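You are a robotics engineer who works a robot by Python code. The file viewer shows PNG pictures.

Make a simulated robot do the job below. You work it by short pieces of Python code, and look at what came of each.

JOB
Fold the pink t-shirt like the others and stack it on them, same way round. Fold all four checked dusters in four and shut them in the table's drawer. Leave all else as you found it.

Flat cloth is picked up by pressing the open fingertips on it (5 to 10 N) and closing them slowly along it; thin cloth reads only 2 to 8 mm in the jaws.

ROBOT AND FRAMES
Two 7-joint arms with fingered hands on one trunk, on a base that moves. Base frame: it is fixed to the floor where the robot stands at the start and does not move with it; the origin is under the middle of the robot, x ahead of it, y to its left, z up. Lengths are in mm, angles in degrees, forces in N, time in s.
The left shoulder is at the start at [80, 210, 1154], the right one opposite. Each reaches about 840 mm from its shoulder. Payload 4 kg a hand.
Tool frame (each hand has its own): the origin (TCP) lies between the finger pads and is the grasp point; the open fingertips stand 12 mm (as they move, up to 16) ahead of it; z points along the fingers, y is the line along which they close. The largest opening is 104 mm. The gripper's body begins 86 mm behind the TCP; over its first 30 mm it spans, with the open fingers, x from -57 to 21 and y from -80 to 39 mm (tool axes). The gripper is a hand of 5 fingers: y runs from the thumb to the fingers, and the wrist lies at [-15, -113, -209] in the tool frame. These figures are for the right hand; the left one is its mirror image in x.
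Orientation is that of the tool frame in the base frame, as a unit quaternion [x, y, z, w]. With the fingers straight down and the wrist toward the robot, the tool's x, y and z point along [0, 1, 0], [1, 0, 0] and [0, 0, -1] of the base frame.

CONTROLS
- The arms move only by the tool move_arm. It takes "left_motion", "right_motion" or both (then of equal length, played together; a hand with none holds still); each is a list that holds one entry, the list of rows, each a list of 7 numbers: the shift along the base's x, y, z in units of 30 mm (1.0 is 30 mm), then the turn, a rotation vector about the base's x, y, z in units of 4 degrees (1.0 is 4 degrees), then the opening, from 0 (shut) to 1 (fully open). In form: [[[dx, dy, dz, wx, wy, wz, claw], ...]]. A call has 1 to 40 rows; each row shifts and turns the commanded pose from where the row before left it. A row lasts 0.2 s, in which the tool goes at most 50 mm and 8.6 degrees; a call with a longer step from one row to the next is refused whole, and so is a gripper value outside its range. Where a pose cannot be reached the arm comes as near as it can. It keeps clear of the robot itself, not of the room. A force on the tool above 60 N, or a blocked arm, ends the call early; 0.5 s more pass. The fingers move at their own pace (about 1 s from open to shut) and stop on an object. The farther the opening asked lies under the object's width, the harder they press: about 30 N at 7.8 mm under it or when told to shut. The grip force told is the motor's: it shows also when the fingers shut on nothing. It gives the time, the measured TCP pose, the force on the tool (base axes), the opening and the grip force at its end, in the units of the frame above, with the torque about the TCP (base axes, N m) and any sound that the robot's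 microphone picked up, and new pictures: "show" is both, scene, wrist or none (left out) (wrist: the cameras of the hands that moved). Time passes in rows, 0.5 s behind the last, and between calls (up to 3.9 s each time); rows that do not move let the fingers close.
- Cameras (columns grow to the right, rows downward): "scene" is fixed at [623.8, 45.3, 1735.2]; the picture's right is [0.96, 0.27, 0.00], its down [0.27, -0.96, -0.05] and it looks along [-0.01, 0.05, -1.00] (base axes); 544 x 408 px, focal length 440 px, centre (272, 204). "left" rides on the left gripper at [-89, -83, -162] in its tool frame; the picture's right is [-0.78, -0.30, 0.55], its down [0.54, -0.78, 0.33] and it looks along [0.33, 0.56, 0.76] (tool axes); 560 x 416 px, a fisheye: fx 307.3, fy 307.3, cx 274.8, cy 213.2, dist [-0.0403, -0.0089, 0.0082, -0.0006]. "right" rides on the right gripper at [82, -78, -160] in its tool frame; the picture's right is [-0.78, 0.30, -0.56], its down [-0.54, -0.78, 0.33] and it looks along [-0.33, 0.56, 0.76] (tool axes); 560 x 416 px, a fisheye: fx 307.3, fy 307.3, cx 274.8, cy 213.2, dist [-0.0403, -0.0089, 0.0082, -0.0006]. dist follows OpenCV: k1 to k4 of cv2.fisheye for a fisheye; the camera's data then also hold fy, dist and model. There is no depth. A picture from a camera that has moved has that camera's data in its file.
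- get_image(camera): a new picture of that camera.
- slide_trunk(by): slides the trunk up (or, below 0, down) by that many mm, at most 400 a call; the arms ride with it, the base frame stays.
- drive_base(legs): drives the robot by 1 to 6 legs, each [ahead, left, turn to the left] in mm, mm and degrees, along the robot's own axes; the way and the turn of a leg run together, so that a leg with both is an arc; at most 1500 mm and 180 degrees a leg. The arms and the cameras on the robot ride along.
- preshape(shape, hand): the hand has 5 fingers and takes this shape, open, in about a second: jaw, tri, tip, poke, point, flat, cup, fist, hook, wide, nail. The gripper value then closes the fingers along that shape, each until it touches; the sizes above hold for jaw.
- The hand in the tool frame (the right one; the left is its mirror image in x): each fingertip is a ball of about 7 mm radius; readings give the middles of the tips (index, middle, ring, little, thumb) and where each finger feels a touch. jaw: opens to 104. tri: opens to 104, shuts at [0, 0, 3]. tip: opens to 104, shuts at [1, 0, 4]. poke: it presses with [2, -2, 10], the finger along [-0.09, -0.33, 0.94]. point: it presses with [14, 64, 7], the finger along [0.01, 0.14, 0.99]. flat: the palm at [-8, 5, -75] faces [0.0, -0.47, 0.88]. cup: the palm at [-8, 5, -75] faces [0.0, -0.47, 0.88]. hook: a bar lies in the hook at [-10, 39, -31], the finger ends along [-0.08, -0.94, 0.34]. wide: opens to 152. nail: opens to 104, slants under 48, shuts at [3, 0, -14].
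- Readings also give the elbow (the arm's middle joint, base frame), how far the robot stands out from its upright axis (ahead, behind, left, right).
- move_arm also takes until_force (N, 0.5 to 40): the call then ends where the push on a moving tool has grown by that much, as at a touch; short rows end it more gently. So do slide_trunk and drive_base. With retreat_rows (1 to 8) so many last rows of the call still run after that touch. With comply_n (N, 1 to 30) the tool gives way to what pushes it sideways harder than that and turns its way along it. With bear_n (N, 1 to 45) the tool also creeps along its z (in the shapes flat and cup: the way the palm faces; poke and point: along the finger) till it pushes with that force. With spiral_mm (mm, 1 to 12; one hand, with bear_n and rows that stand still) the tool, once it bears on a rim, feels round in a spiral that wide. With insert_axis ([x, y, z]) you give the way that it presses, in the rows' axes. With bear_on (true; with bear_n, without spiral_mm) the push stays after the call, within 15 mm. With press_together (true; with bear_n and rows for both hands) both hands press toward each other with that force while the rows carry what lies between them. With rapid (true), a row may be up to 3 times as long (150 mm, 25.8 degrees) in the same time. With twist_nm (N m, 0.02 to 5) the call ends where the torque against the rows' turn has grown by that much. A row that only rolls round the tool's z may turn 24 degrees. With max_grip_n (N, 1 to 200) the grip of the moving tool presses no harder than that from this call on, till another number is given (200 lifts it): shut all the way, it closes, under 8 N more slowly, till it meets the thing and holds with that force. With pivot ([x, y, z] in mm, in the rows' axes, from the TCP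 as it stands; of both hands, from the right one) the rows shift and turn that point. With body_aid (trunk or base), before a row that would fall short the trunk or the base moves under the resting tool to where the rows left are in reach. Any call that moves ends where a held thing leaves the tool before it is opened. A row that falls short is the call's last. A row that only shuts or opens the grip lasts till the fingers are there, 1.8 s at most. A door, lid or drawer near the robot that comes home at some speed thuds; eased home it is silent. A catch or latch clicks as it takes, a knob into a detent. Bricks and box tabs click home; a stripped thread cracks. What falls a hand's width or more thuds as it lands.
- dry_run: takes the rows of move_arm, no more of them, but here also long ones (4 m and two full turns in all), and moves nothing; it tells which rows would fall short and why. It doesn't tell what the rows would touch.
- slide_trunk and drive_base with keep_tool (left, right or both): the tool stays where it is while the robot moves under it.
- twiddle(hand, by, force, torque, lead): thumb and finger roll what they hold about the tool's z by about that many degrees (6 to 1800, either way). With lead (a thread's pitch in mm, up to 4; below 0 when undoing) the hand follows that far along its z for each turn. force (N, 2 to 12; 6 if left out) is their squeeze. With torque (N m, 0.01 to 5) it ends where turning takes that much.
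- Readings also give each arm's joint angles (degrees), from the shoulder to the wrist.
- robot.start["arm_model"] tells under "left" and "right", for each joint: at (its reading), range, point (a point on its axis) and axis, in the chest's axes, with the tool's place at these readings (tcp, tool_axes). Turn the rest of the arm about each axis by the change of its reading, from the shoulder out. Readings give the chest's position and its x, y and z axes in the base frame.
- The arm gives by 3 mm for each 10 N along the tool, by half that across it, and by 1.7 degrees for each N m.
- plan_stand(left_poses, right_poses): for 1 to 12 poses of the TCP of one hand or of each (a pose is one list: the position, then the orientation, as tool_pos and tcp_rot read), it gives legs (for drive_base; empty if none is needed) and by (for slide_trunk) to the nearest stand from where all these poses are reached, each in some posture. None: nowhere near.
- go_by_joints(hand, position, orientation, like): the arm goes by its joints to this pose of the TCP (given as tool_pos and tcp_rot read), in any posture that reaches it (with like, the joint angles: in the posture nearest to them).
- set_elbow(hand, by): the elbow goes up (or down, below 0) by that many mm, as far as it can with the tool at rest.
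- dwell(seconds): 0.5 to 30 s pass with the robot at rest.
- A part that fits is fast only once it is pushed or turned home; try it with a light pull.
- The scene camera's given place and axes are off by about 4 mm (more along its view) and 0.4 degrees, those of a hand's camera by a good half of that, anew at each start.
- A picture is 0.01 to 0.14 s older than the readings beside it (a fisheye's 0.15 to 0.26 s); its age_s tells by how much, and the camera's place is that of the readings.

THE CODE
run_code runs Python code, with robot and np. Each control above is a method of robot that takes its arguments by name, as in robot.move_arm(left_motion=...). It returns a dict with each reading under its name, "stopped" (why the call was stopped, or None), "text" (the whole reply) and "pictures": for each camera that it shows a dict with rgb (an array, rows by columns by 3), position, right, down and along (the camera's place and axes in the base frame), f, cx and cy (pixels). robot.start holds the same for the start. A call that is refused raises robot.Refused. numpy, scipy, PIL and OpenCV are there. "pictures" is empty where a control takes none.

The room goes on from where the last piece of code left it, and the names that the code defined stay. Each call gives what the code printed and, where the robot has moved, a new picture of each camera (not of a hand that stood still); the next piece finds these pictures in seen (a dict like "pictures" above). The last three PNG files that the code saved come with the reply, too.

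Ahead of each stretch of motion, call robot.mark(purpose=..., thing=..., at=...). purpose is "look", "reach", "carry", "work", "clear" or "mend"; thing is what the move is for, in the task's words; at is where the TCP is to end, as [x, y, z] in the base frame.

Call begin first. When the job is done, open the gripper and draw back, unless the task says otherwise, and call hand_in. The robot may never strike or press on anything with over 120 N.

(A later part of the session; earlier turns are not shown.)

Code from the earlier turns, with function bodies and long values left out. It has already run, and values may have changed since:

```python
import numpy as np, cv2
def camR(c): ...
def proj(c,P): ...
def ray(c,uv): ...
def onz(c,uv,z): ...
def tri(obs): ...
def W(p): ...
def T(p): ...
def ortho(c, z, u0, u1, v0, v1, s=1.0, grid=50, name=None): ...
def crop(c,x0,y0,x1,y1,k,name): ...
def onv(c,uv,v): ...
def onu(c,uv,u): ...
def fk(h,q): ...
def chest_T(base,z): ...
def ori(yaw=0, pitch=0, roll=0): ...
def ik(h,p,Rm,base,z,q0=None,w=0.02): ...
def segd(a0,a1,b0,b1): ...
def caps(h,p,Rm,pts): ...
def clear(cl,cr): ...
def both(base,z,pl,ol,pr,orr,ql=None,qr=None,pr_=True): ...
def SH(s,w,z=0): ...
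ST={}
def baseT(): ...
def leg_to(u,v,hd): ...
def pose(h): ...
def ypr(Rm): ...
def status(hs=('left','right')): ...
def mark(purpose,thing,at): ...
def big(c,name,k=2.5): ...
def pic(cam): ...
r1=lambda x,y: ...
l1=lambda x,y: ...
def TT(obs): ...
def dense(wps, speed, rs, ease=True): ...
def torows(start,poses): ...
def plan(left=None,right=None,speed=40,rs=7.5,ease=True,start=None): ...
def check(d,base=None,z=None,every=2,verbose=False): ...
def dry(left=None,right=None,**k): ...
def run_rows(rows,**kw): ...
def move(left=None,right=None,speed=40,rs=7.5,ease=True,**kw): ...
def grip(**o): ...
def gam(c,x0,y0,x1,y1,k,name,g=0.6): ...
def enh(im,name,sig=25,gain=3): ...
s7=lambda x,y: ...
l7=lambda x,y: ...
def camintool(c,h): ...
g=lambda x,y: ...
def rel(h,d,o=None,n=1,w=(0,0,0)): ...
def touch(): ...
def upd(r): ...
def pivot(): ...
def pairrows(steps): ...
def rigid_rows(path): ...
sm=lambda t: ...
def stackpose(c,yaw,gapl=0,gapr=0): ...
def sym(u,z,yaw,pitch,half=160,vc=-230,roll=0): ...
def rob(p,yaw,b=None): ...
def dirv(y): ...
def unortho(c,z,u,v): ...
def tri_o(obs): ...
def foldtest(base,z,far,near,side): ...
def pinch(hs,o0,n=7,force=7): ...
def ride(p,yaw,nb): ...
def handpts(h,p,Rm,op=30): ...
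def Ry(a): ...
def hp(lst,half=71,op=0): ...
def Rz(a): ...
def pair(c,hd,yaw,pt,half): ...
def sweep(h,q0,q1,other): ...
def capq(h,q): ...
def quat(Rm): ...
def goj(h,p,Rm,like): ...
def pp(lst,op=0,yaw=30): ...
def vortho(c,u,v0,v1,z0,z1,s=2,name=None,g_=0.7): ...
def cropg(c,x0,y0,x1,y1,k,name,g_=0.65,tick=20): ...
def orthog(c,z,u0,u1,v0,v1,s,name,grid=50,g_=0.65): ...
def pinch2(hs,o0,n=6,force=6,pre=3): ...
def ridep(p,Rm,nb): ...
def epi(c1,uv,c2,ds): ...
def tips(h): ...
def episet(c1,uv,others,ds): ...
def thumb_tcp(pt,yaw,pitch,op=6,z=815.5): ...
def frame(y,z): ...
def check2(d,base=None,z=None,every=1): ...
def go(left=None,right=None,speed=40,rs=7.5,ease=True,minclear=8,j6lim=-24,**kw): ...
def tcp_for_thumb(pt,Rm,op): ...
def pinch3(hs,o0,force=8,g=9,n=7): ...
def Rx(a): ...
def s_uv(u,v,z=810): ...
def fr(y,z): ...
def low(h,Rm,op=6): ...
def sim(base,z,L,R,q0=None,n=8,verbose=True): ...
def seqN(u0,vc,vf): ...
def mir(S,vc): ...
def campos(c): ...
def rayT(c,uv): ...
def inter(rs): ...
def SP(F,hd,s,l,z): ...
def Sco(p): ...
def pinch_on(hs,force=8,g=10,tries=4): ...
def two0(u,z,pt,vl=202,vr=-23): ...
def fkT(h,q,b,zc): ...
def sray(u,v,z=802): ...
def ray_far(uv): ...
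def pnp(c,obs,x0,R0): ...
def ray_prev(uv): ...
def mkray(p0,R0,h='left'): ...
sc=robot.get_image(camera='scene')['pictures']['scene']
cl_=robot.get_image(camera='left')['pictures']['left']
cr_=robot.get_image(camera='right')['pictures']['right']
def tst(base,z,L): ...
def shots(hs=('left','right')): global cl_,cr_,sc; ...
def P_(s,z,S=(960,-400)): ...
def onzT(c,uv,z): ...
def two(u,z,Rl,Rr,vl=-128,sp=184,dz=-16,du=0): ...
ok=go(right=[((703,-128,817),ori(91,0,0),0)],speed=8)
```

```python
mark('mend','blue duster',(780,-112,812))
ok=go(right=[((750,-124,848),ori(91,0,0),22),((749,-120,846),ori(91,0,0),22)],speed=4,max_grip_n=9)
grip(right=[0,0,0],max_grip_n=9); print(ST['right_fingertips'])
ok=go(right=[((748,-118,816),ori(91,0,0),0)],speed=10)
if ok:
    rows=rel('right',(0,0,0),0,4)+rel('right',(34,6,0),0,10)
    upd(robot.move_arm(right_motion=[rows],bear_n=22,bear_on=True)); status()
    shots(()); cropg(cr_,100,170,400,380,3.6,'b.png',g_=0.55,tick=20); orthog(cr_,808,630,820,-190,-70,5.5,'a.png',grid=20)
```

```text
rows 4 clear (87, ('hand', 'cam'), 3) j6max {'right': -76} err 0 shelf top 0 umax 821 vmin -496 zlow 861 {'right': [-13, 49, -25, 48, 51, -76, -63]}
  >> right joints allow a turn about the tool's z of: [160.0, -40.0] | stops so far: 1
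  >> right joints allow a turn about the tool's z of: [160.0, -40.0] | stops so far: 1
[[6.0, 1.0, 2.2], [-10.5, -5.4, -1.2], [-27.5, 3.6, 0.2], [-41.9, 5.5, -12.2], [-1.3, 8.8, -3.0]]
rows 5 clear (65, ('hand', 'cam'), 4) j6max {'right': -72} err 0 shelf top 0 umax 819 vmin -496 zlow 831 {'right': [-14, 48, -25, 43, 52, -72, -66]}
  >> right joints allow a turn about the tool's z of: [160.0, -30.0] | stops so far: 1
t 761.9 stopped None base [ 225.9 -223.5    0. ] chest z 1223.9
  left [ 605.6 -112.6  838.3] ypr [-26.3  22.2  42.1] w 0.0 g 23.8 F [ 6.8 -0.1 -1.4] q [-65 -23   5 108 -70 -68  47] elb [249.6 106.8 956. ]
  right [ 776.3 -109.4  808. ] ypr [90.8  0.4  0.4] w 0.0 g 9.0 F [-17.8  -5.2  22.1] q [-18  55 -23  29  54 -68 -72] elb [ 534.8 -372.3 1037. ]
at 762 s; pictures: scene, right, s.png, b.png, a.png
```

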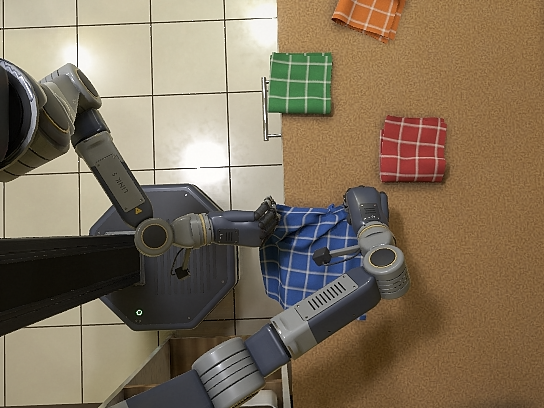

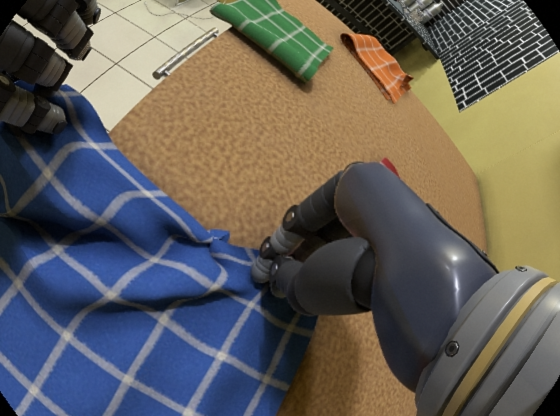

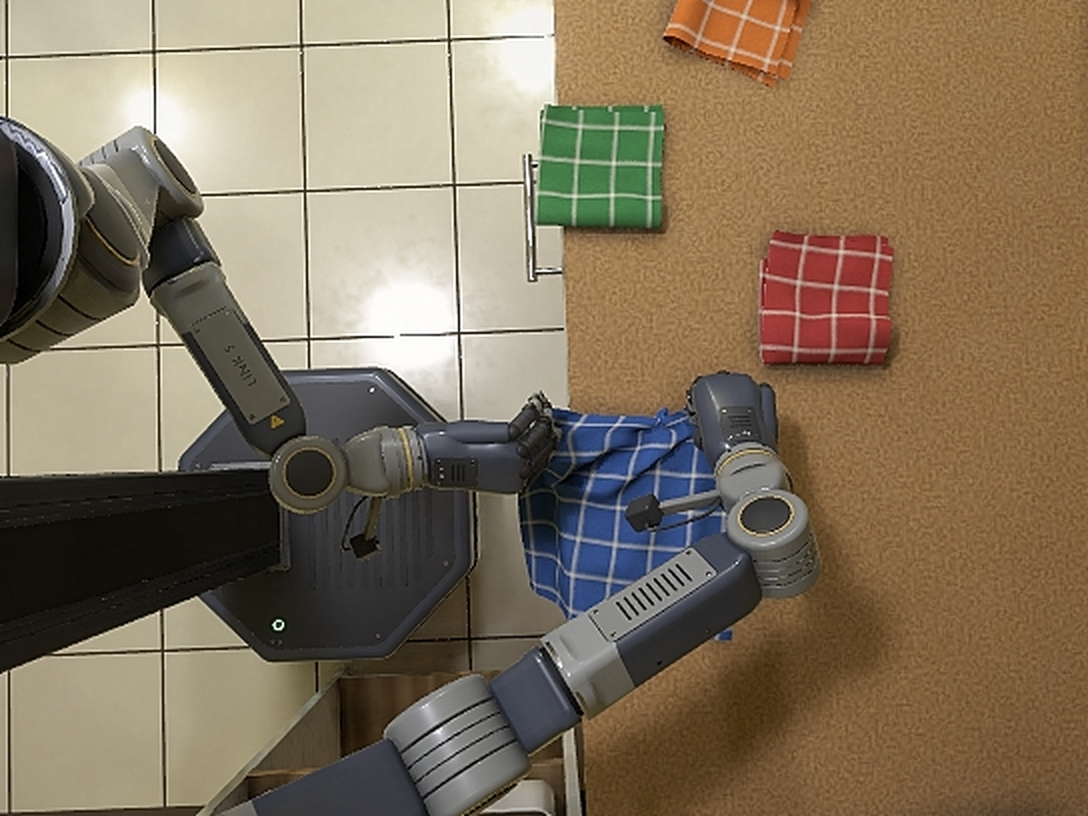

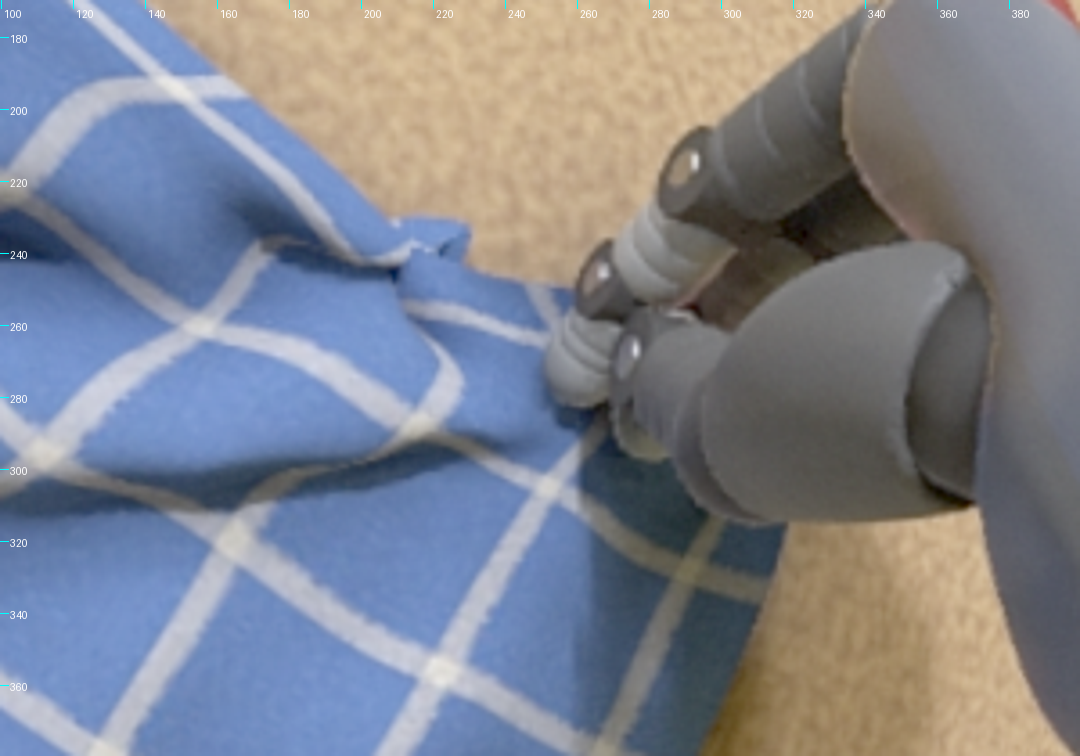

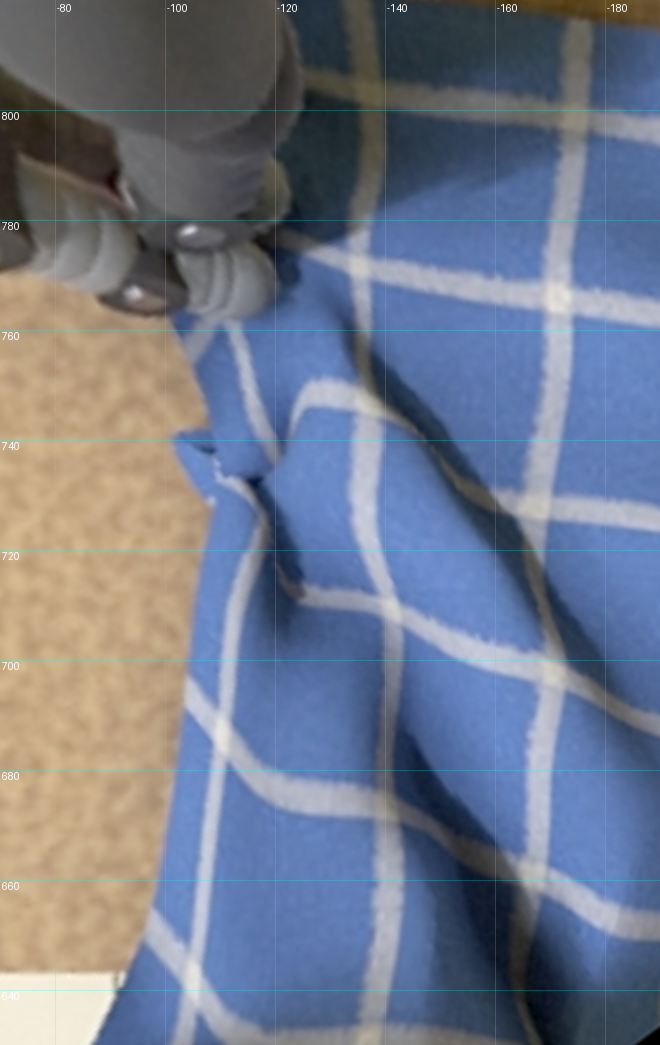

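```python
mark('mend','blue duster',(578,-112,836))
upd(robot.move_arm(left_motion=[rel('left',(-28,0,-3),0,10)],until_force=11)); status()
shots(()); cropg(cr_,100,170,330,330,4.6,'b.png',g_=0.55,tick=20); orthog(cr_,808,630,820,-190,-70,5.5,'a.png',grid=20)
```

```text
t 764.0 stopped stopped in row 7 (left hand): the force on the tool changed by as much as was asked; the commanded pose now lies on the row's line, as far along as the tool got base [ 225.9 -223.5    0. ] chest z 1223.9
  left [ 596.7 -110.6  836.4] ypr [-25.7  22.6  42.5] w 0.0 g 24.0 F [11.8  0.5 -2.8] q [-65 -24   3 108 -72 -70  49] elb [248.6 110.3 958. ]
  right [ 776.6 -109.4  808. ] ypr [90.8  0.4  0.4] w 0.0 g 8.9 F [-17.4  -5.9  22.5] q [-18  55 -23  29  54 -68 -72] elb [ 534.8 -372.3 1037. ]
at 764 s; pictures: scene, left, s.png, b.png, a.png
```

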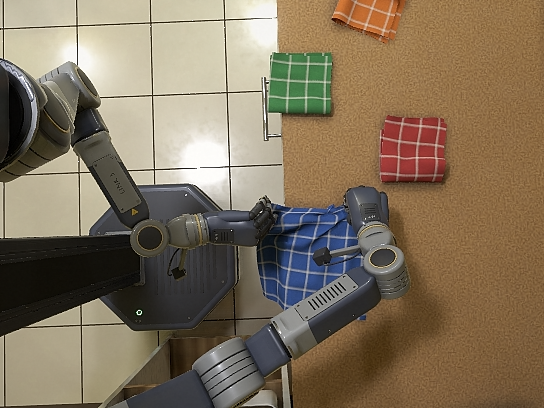

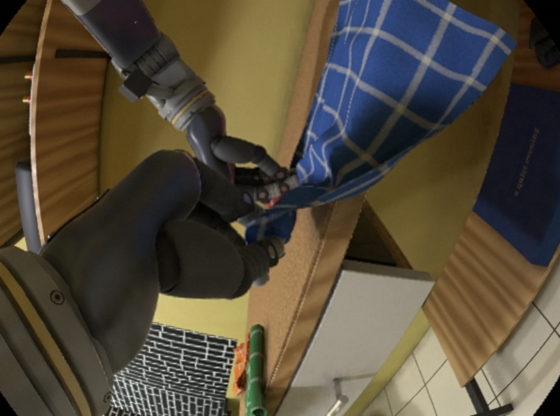

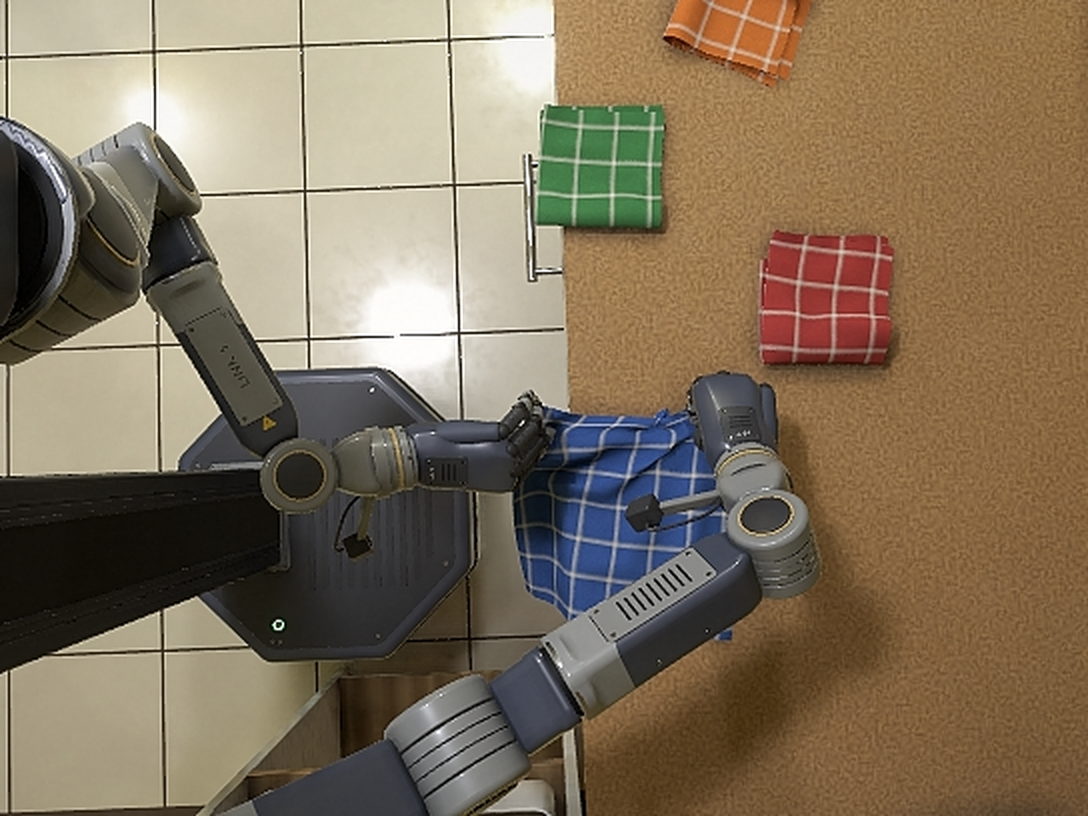

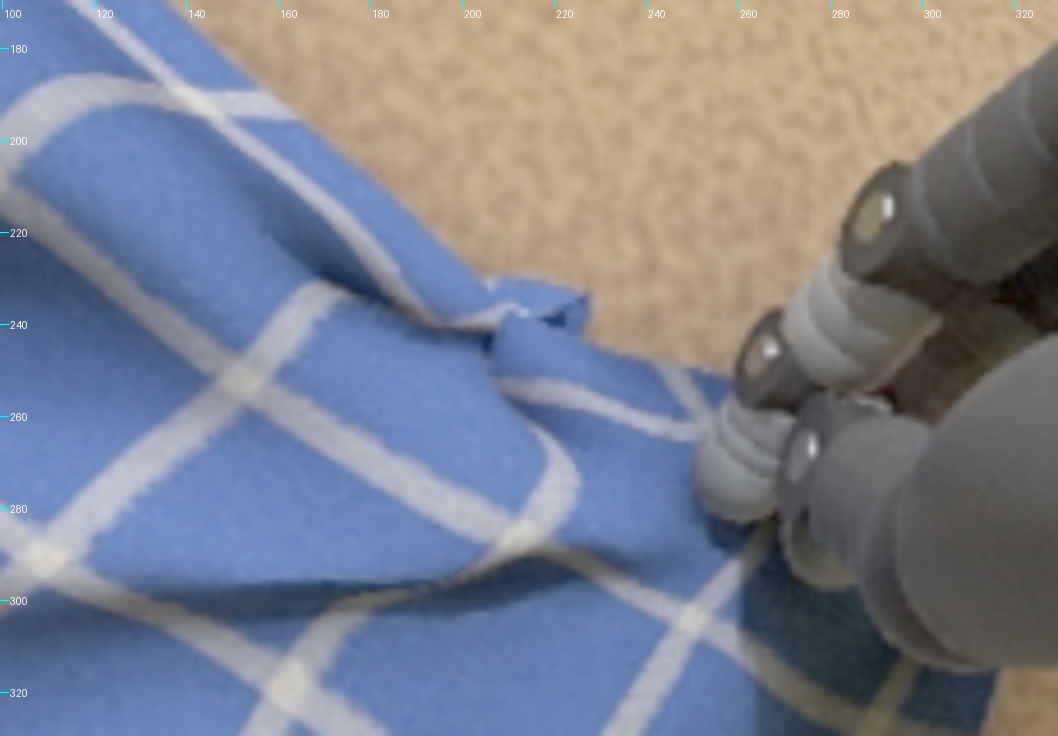

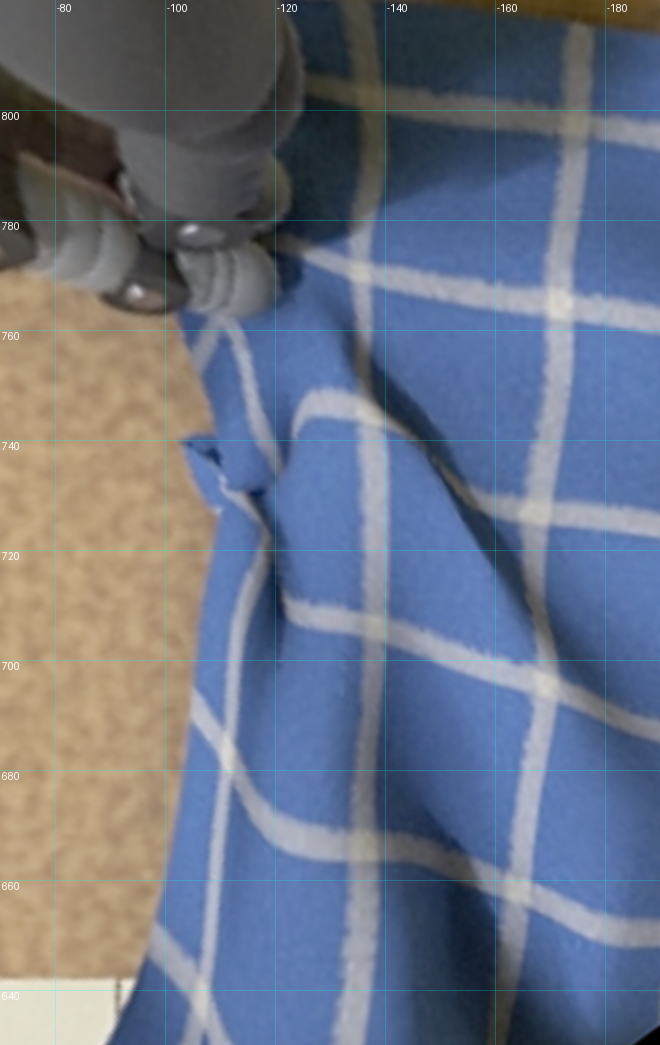

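```python
mark('clear','blue duster',(560,-95,880))
upd(robot.move_arm(left_motion=[rel('left',(26,4,-8),0,5)])); 
grip(left=[20,38,38]); status(); print(ST['left_fingertips'])
shots(()); cropg(cl_,180,100,400,320,4.5,'c.png',g_=0.5,tick=20)
```

```text
>> left joints allow a turn about the tool's z of: [160.0, -90.0] | stops so far: 1
t 767.2 stopped None base [ 225.9 -223.5    0. ] chest z 1223.9
  left [ 618.7 -109.6  829.5] ypr [-26.1  22.1  41.8] w 35.8 g 0.0 F [-0.6  0.7  0.4] q [-63 -22   7 106 -69 -64  47] elb [248.7 100.8 953. ]
  right [ 779.2 -109.3  808.1] ypr [90.7  0.5 -0.1] w 0.0 g 9.3 F [-9.4 -4.2 21. ] q [-18  55 -23  28  54 -67 -72] elb [ 536.  -371.7 1038. ]
[[-6.1, 25.9, 4.2], [11.1, 25.8, 4.0], [27.5, 25.7, -0.2], [42.8, 28.2, -12.3], [-0.5, -27.5, 3.4]]
at 767 s; pictures: scene, left, s.png, c.png
```

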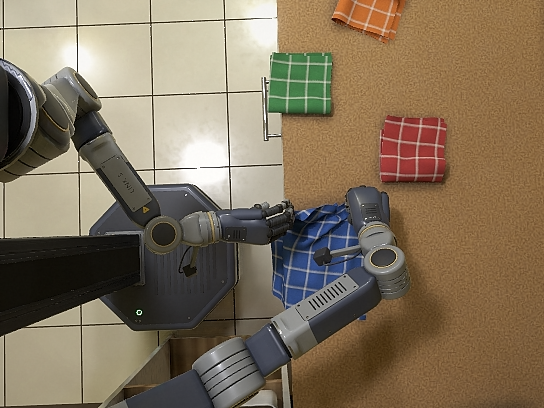

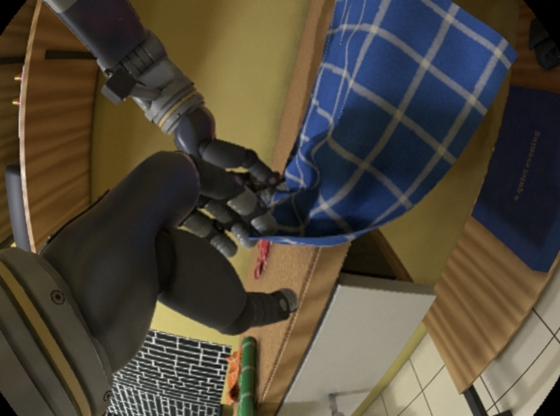

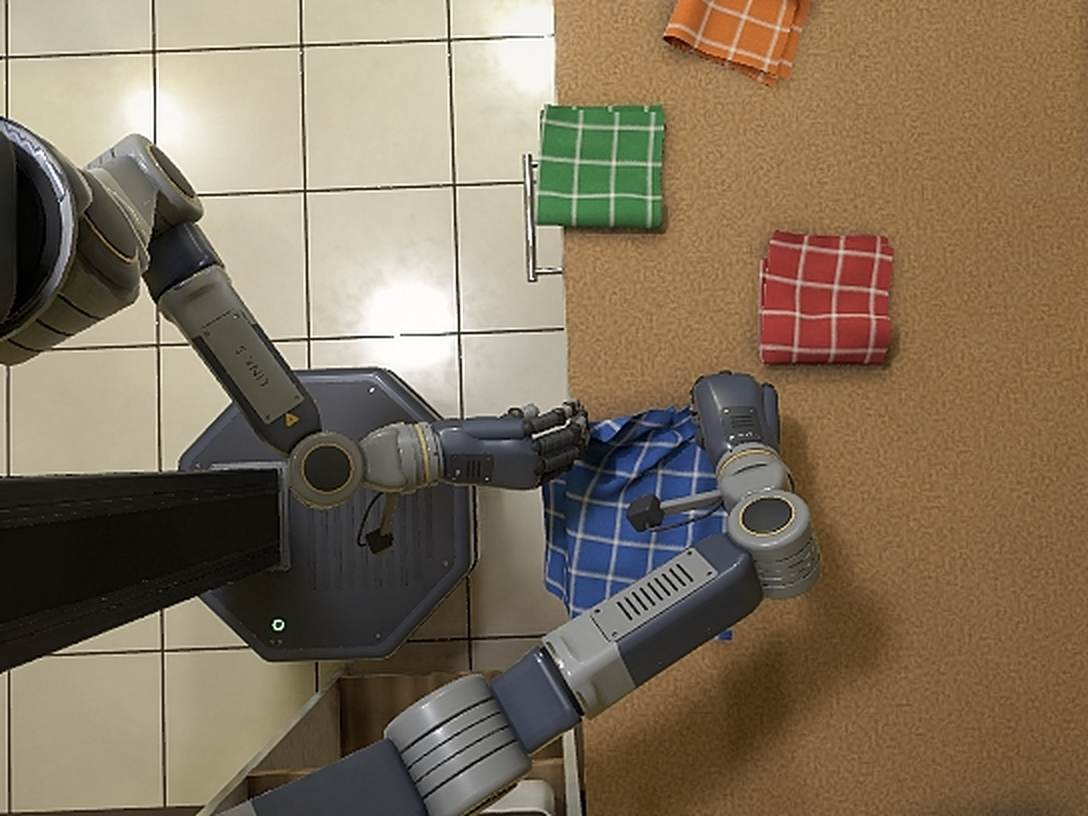

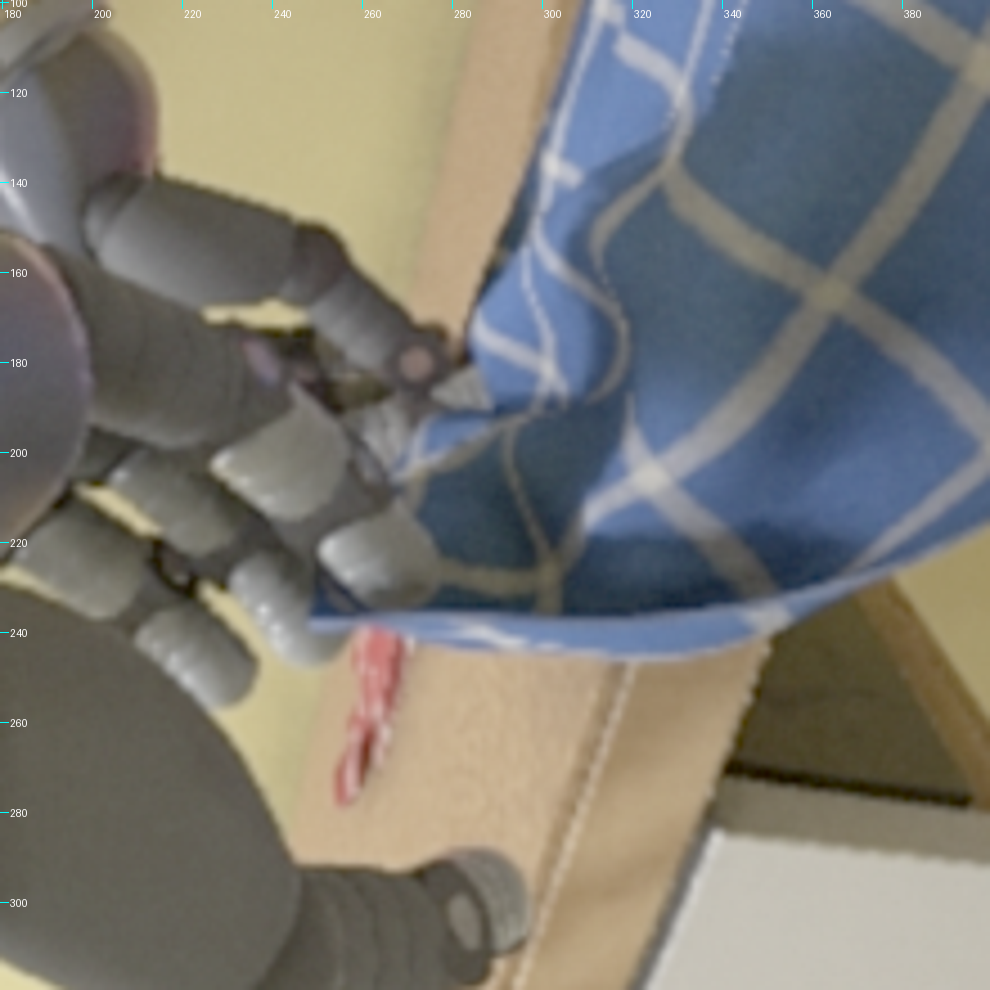

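```python
mark('clear','blue duster',(660,-60,900))
ok=go(left=[((585,-108,826),ori(-26,22,42),38),((560,-100,840),ori(-24,20,36),42)],speed=12)
if ok:
    mark('reach','blue duster',(690,-345,900))
    ok=go(left=[((590,-65,885),ori(-14,10,16),50),((655,-60,905),ori(-8,1.5,0),54),((660,-60,905),ori(-8,1.5,0),54)],
          right=[((778,-118,862),ori(85,0,0),0),((735,-250,915),ori(45,1,0),30),((690,-370,905),ori(0,1.5,0),54)],speed=30,max_grip_n=9)
status(); shots(('left','right')); orthog(sc,803,560,880,-380,-60,3,'s.png')
```

```text
rows 7 clear (80, ('hand', 'cam'), 0) j6max {'left': -65} err 0 shelf top 0 umax 641 vmin -243 zlow 1000000000 {'left': [-64, -30, 0, 115, -66, -70, 50]}
  >> left joints allow a turn about the tool's z of: [110.0, -70.0] | stops so far: 1
rows 16 clear (81, ('cam', 'cam'), 7) j6max {'left': -66, 'right': -68} err 0 shelf top 0 umax 845 vmin -508 zlow 834 {'left': [-46, 7, 45, 120, 0, -86, -8], 'right': [5, 11, -17, 114, -5, -87, 11]}
  >> left joints allow a turn about the tool's z of: [60.0, -210.0] | right joints allow a turn about the tool's z of: [190.0, -220.0] | stops so far: 1
t 774.1 stopped None base [ 225.9 -223.5    0. ] chest z 1223.9
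  left [659.2 -59.9 906. ] ypr [-8.1  1.2 -0.3] w 53.5 g 0.1 F [ 0.6 -0.4  0. ] q [-48   6  47 121   2 -87  -8] elb [309.4 -37.4 924. ]
  right [ 692.8 -373.5  892.6] ypr [ 0.2  1.3 -0. ] w 52.6 g 0.0 F [-0.1  1.5  0.6] q [  6   9 -18 113  -5 -84  11] elb [ 335.1 -444.7  925.1]
at 774 s; pictures: scene, right, left, l.png, r.png, s.png
```

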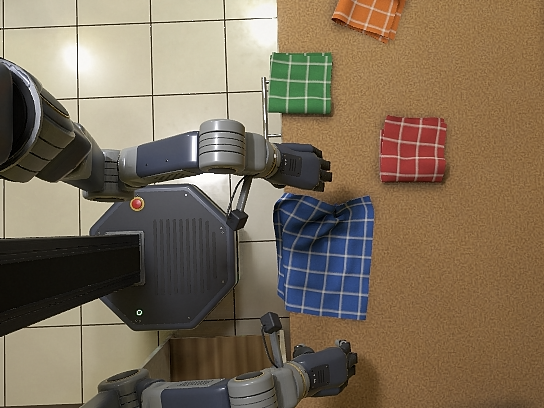

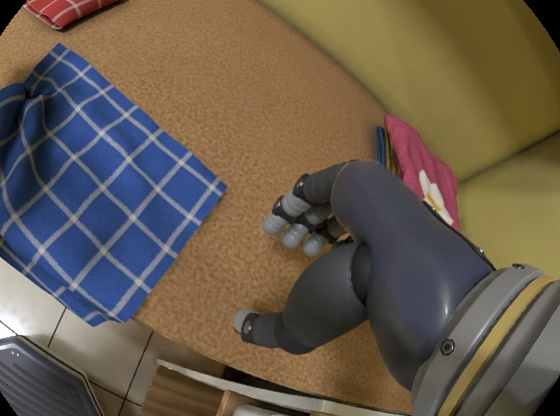

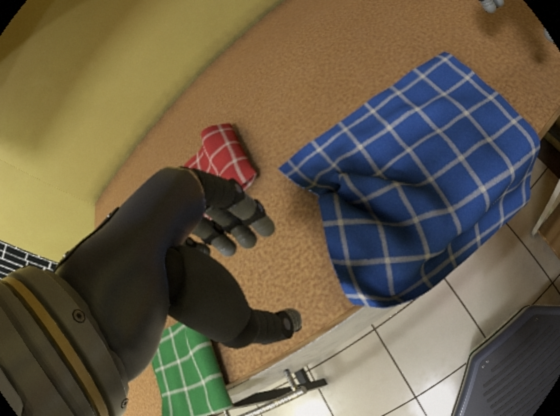

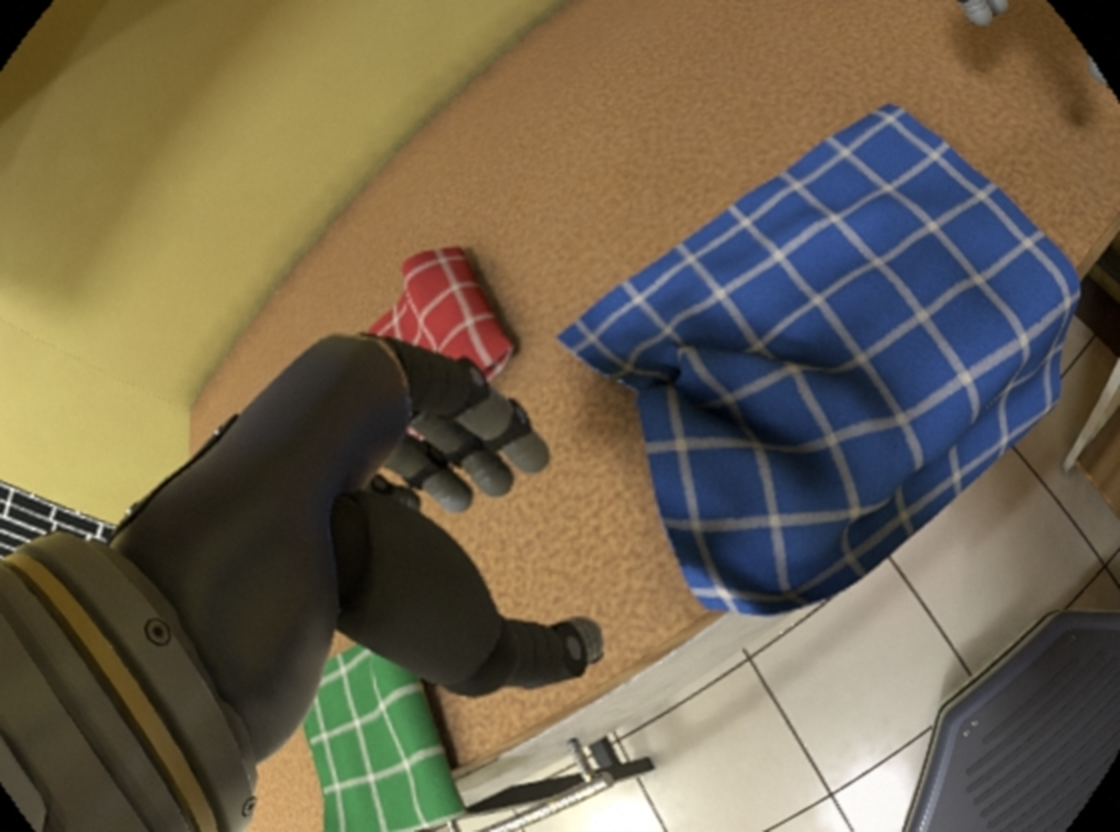

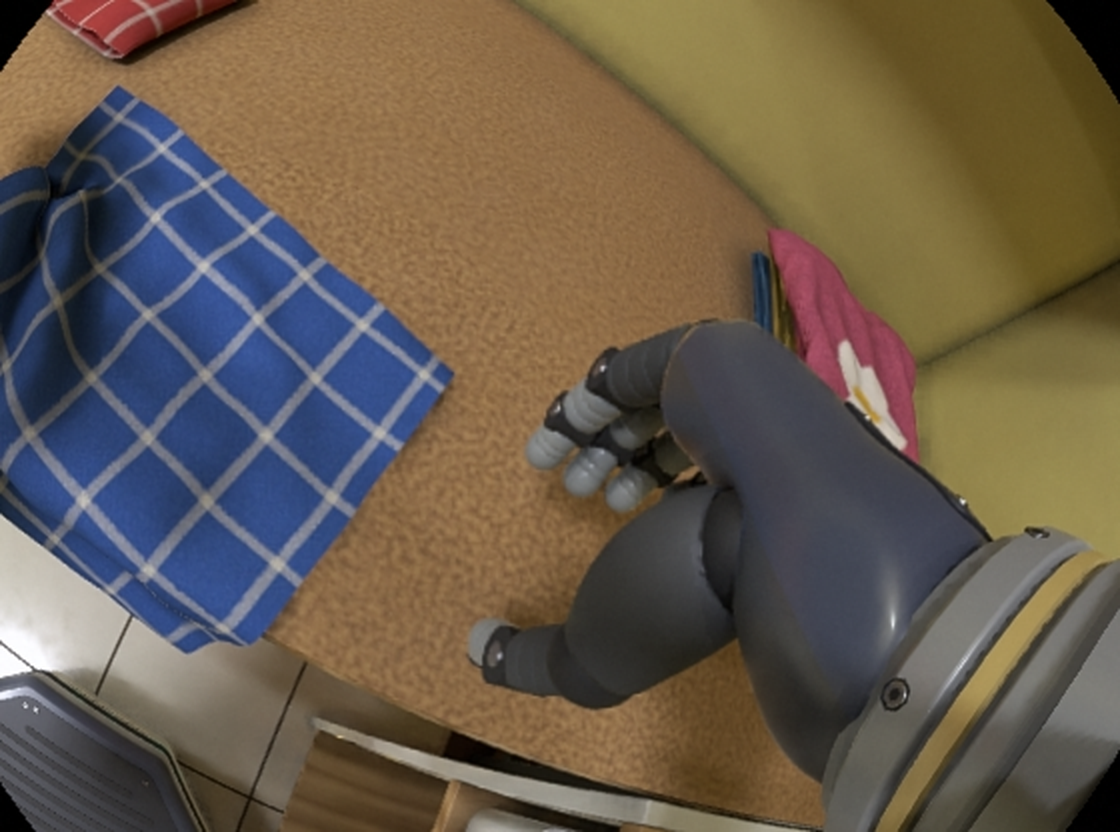

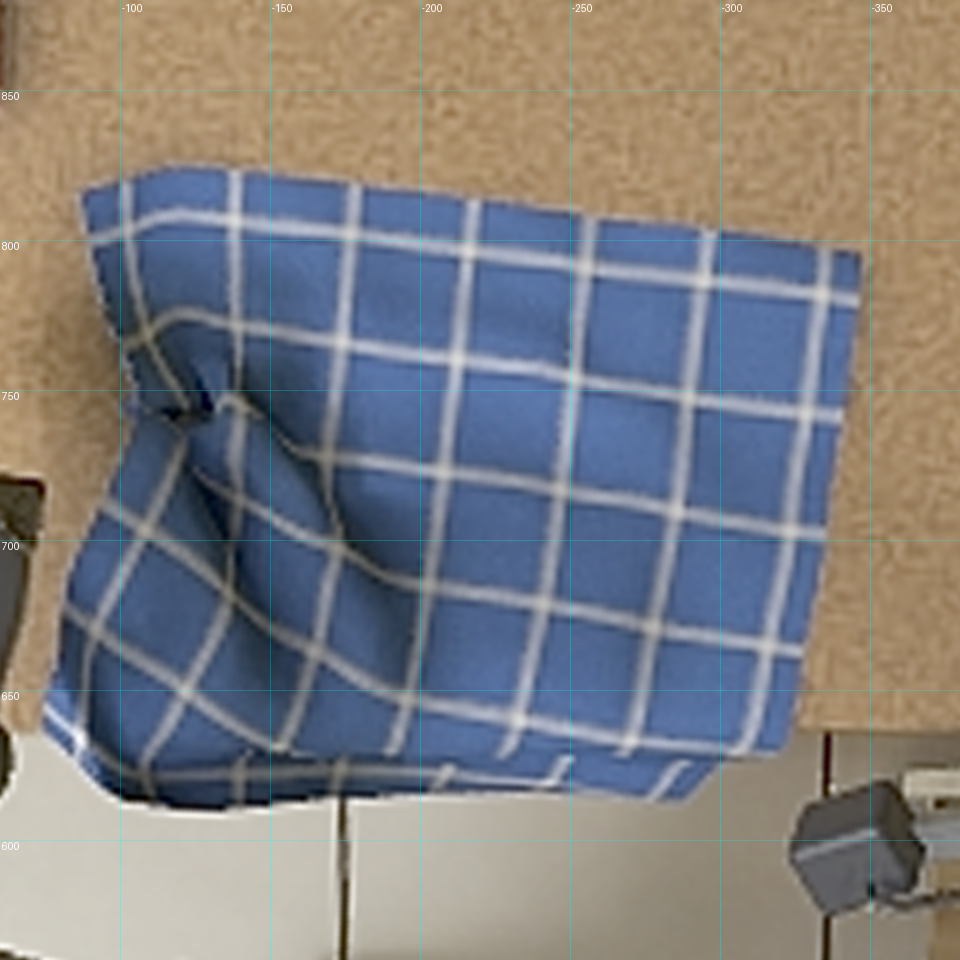

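```python
Q={'7,3':((680,445),(704,-108)),'7,2':((697,523),(668,-92)),'6,3':((760,445),(682,-137)),'6,2':((775,520),(650,-121)),'6,4':((728,400),(713,-139)),'5,4':((790,370),(699,-171)),'5,3':((830,438),(662,-165)),'knot':((635,388),(741,-104)),'7,4':((672,387),(735,-120)),'6,5':((683,352),(747,-136)),'edge3':((648,448),(711,-95)),'C':((708,607),(637,-74)),'4,4':((860,357),(685,-202)),'2,4':((982,278),(671,-277)),'1,4':((1028,243),(665,-315))}
for k,(a,b) in Q.items():
    p,e=inter([rayT(cl_,np.array(a)/2),sray(b[0],b[1],803)]); print(k,p,e[0])
for k,a,b in [('2,4',(205,502),(671,-277)),('1,4',(278,567),(665,-315)),('1,5',(333,499),(704,-322)),('1,7',(426,377),(782,-333))]:
    p,e=inter([rayT(cr_,np.array(a)/2),sray(b[0],b[1],803)]); print('R',k,p,e[0],onzT(cr_,np.array(a)/2,801))
cropg(cl_,280,150,440,310,6.5,'c.png',g_=0.5,tick=20); orthog(sc,815,630,780,-200,-60,7,'a.png',grid=20)
```

```text
7,3 [ 702.4 -106.2  819.4] 0.5
7,2 [667.5 -90.9 815.3] 1.2
6,3 [ 681.6 -134.9  807.8] 0.8
6,2 [ 650.1 -119.1  802.3] 1.1
6,4 [ 712.8 -136.7  804.8] 0.7
5,4 [ 697.7 -168.4  814.4] 0.6
5,3 [ 661.6 -162.3  807.5] 0.4
knot [ 737.6 -104.3  828.3] 2.1
7,4 [ 733.5 -118.7  814.6] 1.3
6,5 [ 745.2 -134.4  815. ] 1.2
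edge3 [708.6 -93.8 825.4] 0.5
C [637.5 -71.2 797.4] 0.7
4,4 [ 684.7 -199.9  801.9] 0.9
2,4 [ 669.1 -275.1  805.5] 2.2
1,4 [ 663.7 -312.6  804.3] 1.5
R 2,4 [ 670.3 -272.8  810. ] 0.4 [ 672.2 -271.9  801. ]
R 1,4 [ 664.8 -311.5  805. ] 0.2 [ 665.5 -311.6  801. ]
R 1,5 [ 704.1 -319.1  801.9] 0.1 [ 704.4 -319.1  801. ]
R 1,7 [ 781.5 -329.4  805.8] 0.0 [ 784.8 -330.2  801. ]
at 774 s; pictures: c.png, a.png
```

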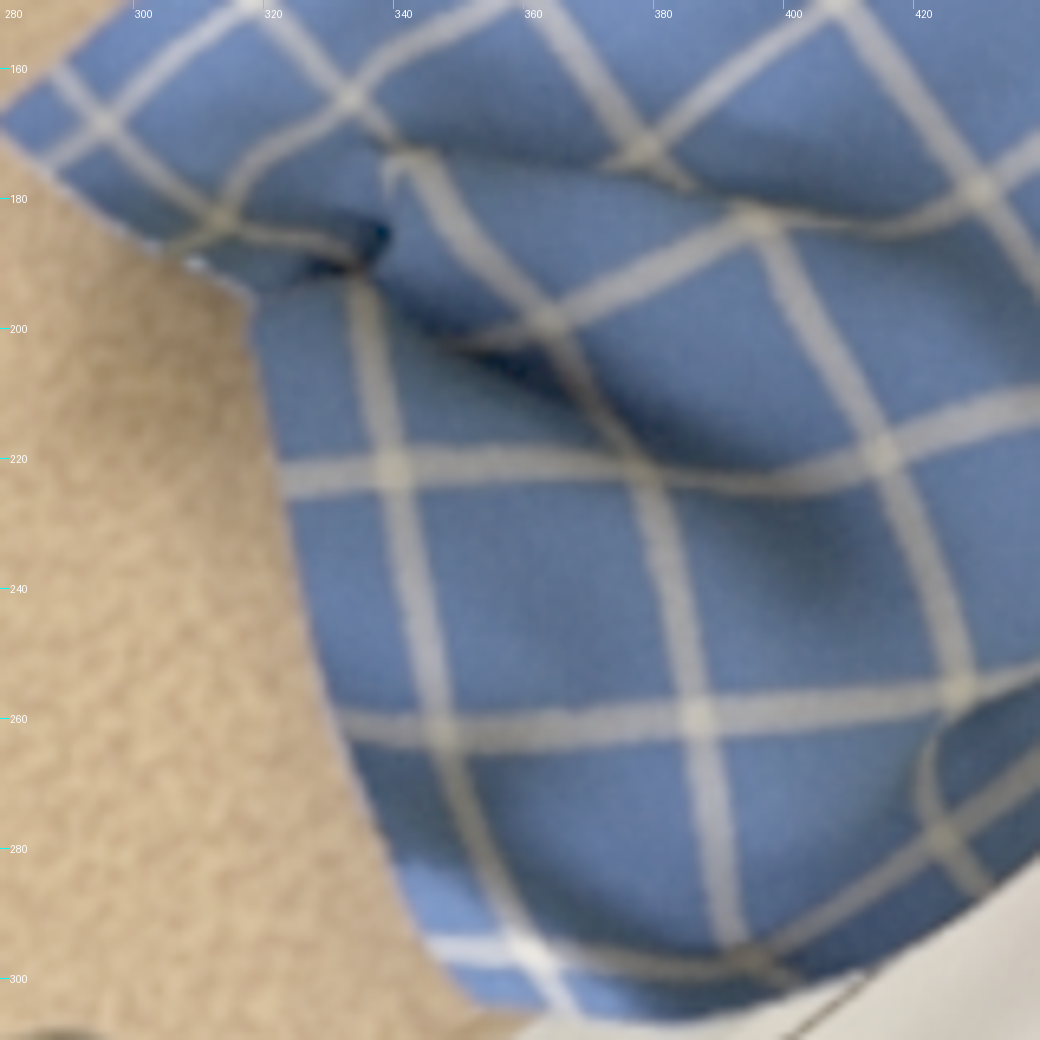

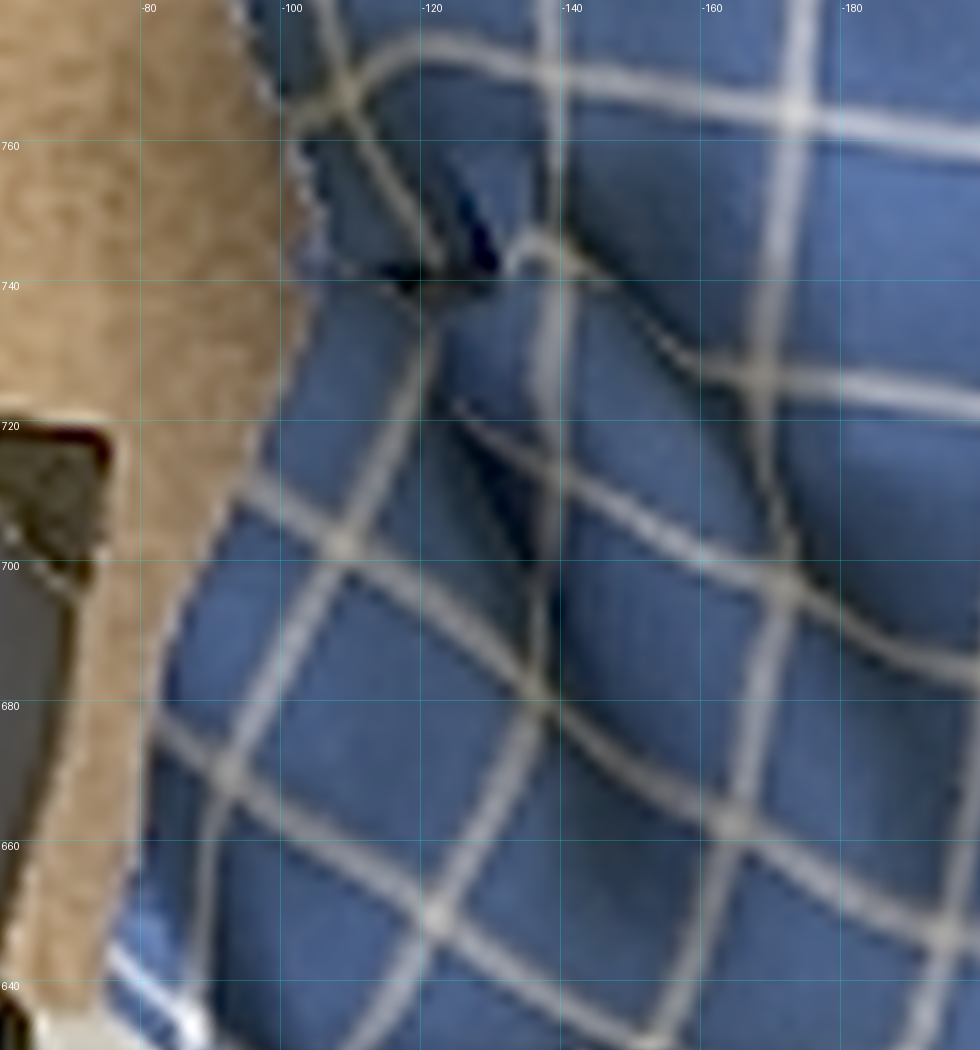

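```python
mark('reach','blue duster',(684,-302,813))
R0_=ori(-8,1.5,0)
ok=go(right=[((686,-315,850),ori(-6,1.5,0),54),((684,-302,826),R0_,54),((684,-302,816.5),R0_,54)],speed=18)
if ok:
    pinch3(['right'],{'right':54},force=8,g=9)
    shots(()); cropg(cr_,150,170,350,350,5,'b.png',g_=0.55); orthog(sc,803,560,880,-380,-60,3,'s.png')
```

```text
rows 8 clear (69, ('cam', 'cam'), 5) j6max {'right': -74} err 0 shelf top 0 umax 745 vmin -505 zlow 832 {'right': [-4, 6, -25, 100, -21, -74, 38]}
  >> right joints allow a turn about the tool's z of: [70.0, -230.0] | stops so far: 1
  >> right joints allow a turn about the tool's z of: [160.0, -230.0] | stops so far: 1
t 777.5 stopped None base [ 225.9 -223.5    0. ] chest z 1223.8
  right [ 684.2 -301.4  813. ] ypr [-7.9  1.  -0.2] w 54.6 g 0.1 F [-0.   2.5  8.8] q [ -5   5 -25 100 -21 -75  38] elb [ 319.6 -443.9  924. ]
{'right': [[5.4, 33.5, 4.2], [-10.9, 34.6, 4.0], [-26.7, 34.8, 0.0], [-43.3, 36.7, -12.1], [-0.4, -35.1, 3.1]]}
  >> right joints allow a turn about the tool's z of: [160.0, -230.0] | stops so far: 1
t 780.8 stopped None base [ 225.9 -223.5    0. ] chest z 1223.8
  right [ 686.3 -301.8  811. ] ypr [-7.9  1.9 -0.1] w 15.1 g 8.8 F [1.4 2.2 8.6] q [ -5   5 -25 100 -22 -73  38] elb [ 316.4 -444.   924. ]
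{'right': [[6.4, 11.4, 3.5], [-11.4, 12.7, 3.1], [-26.5, 10.1, -0.3], [-43.3, 11.3, -11.7], [0.8, -7.9, 1.2]]}
at 781 s; pictures: scene, right, b.png, s.png
```

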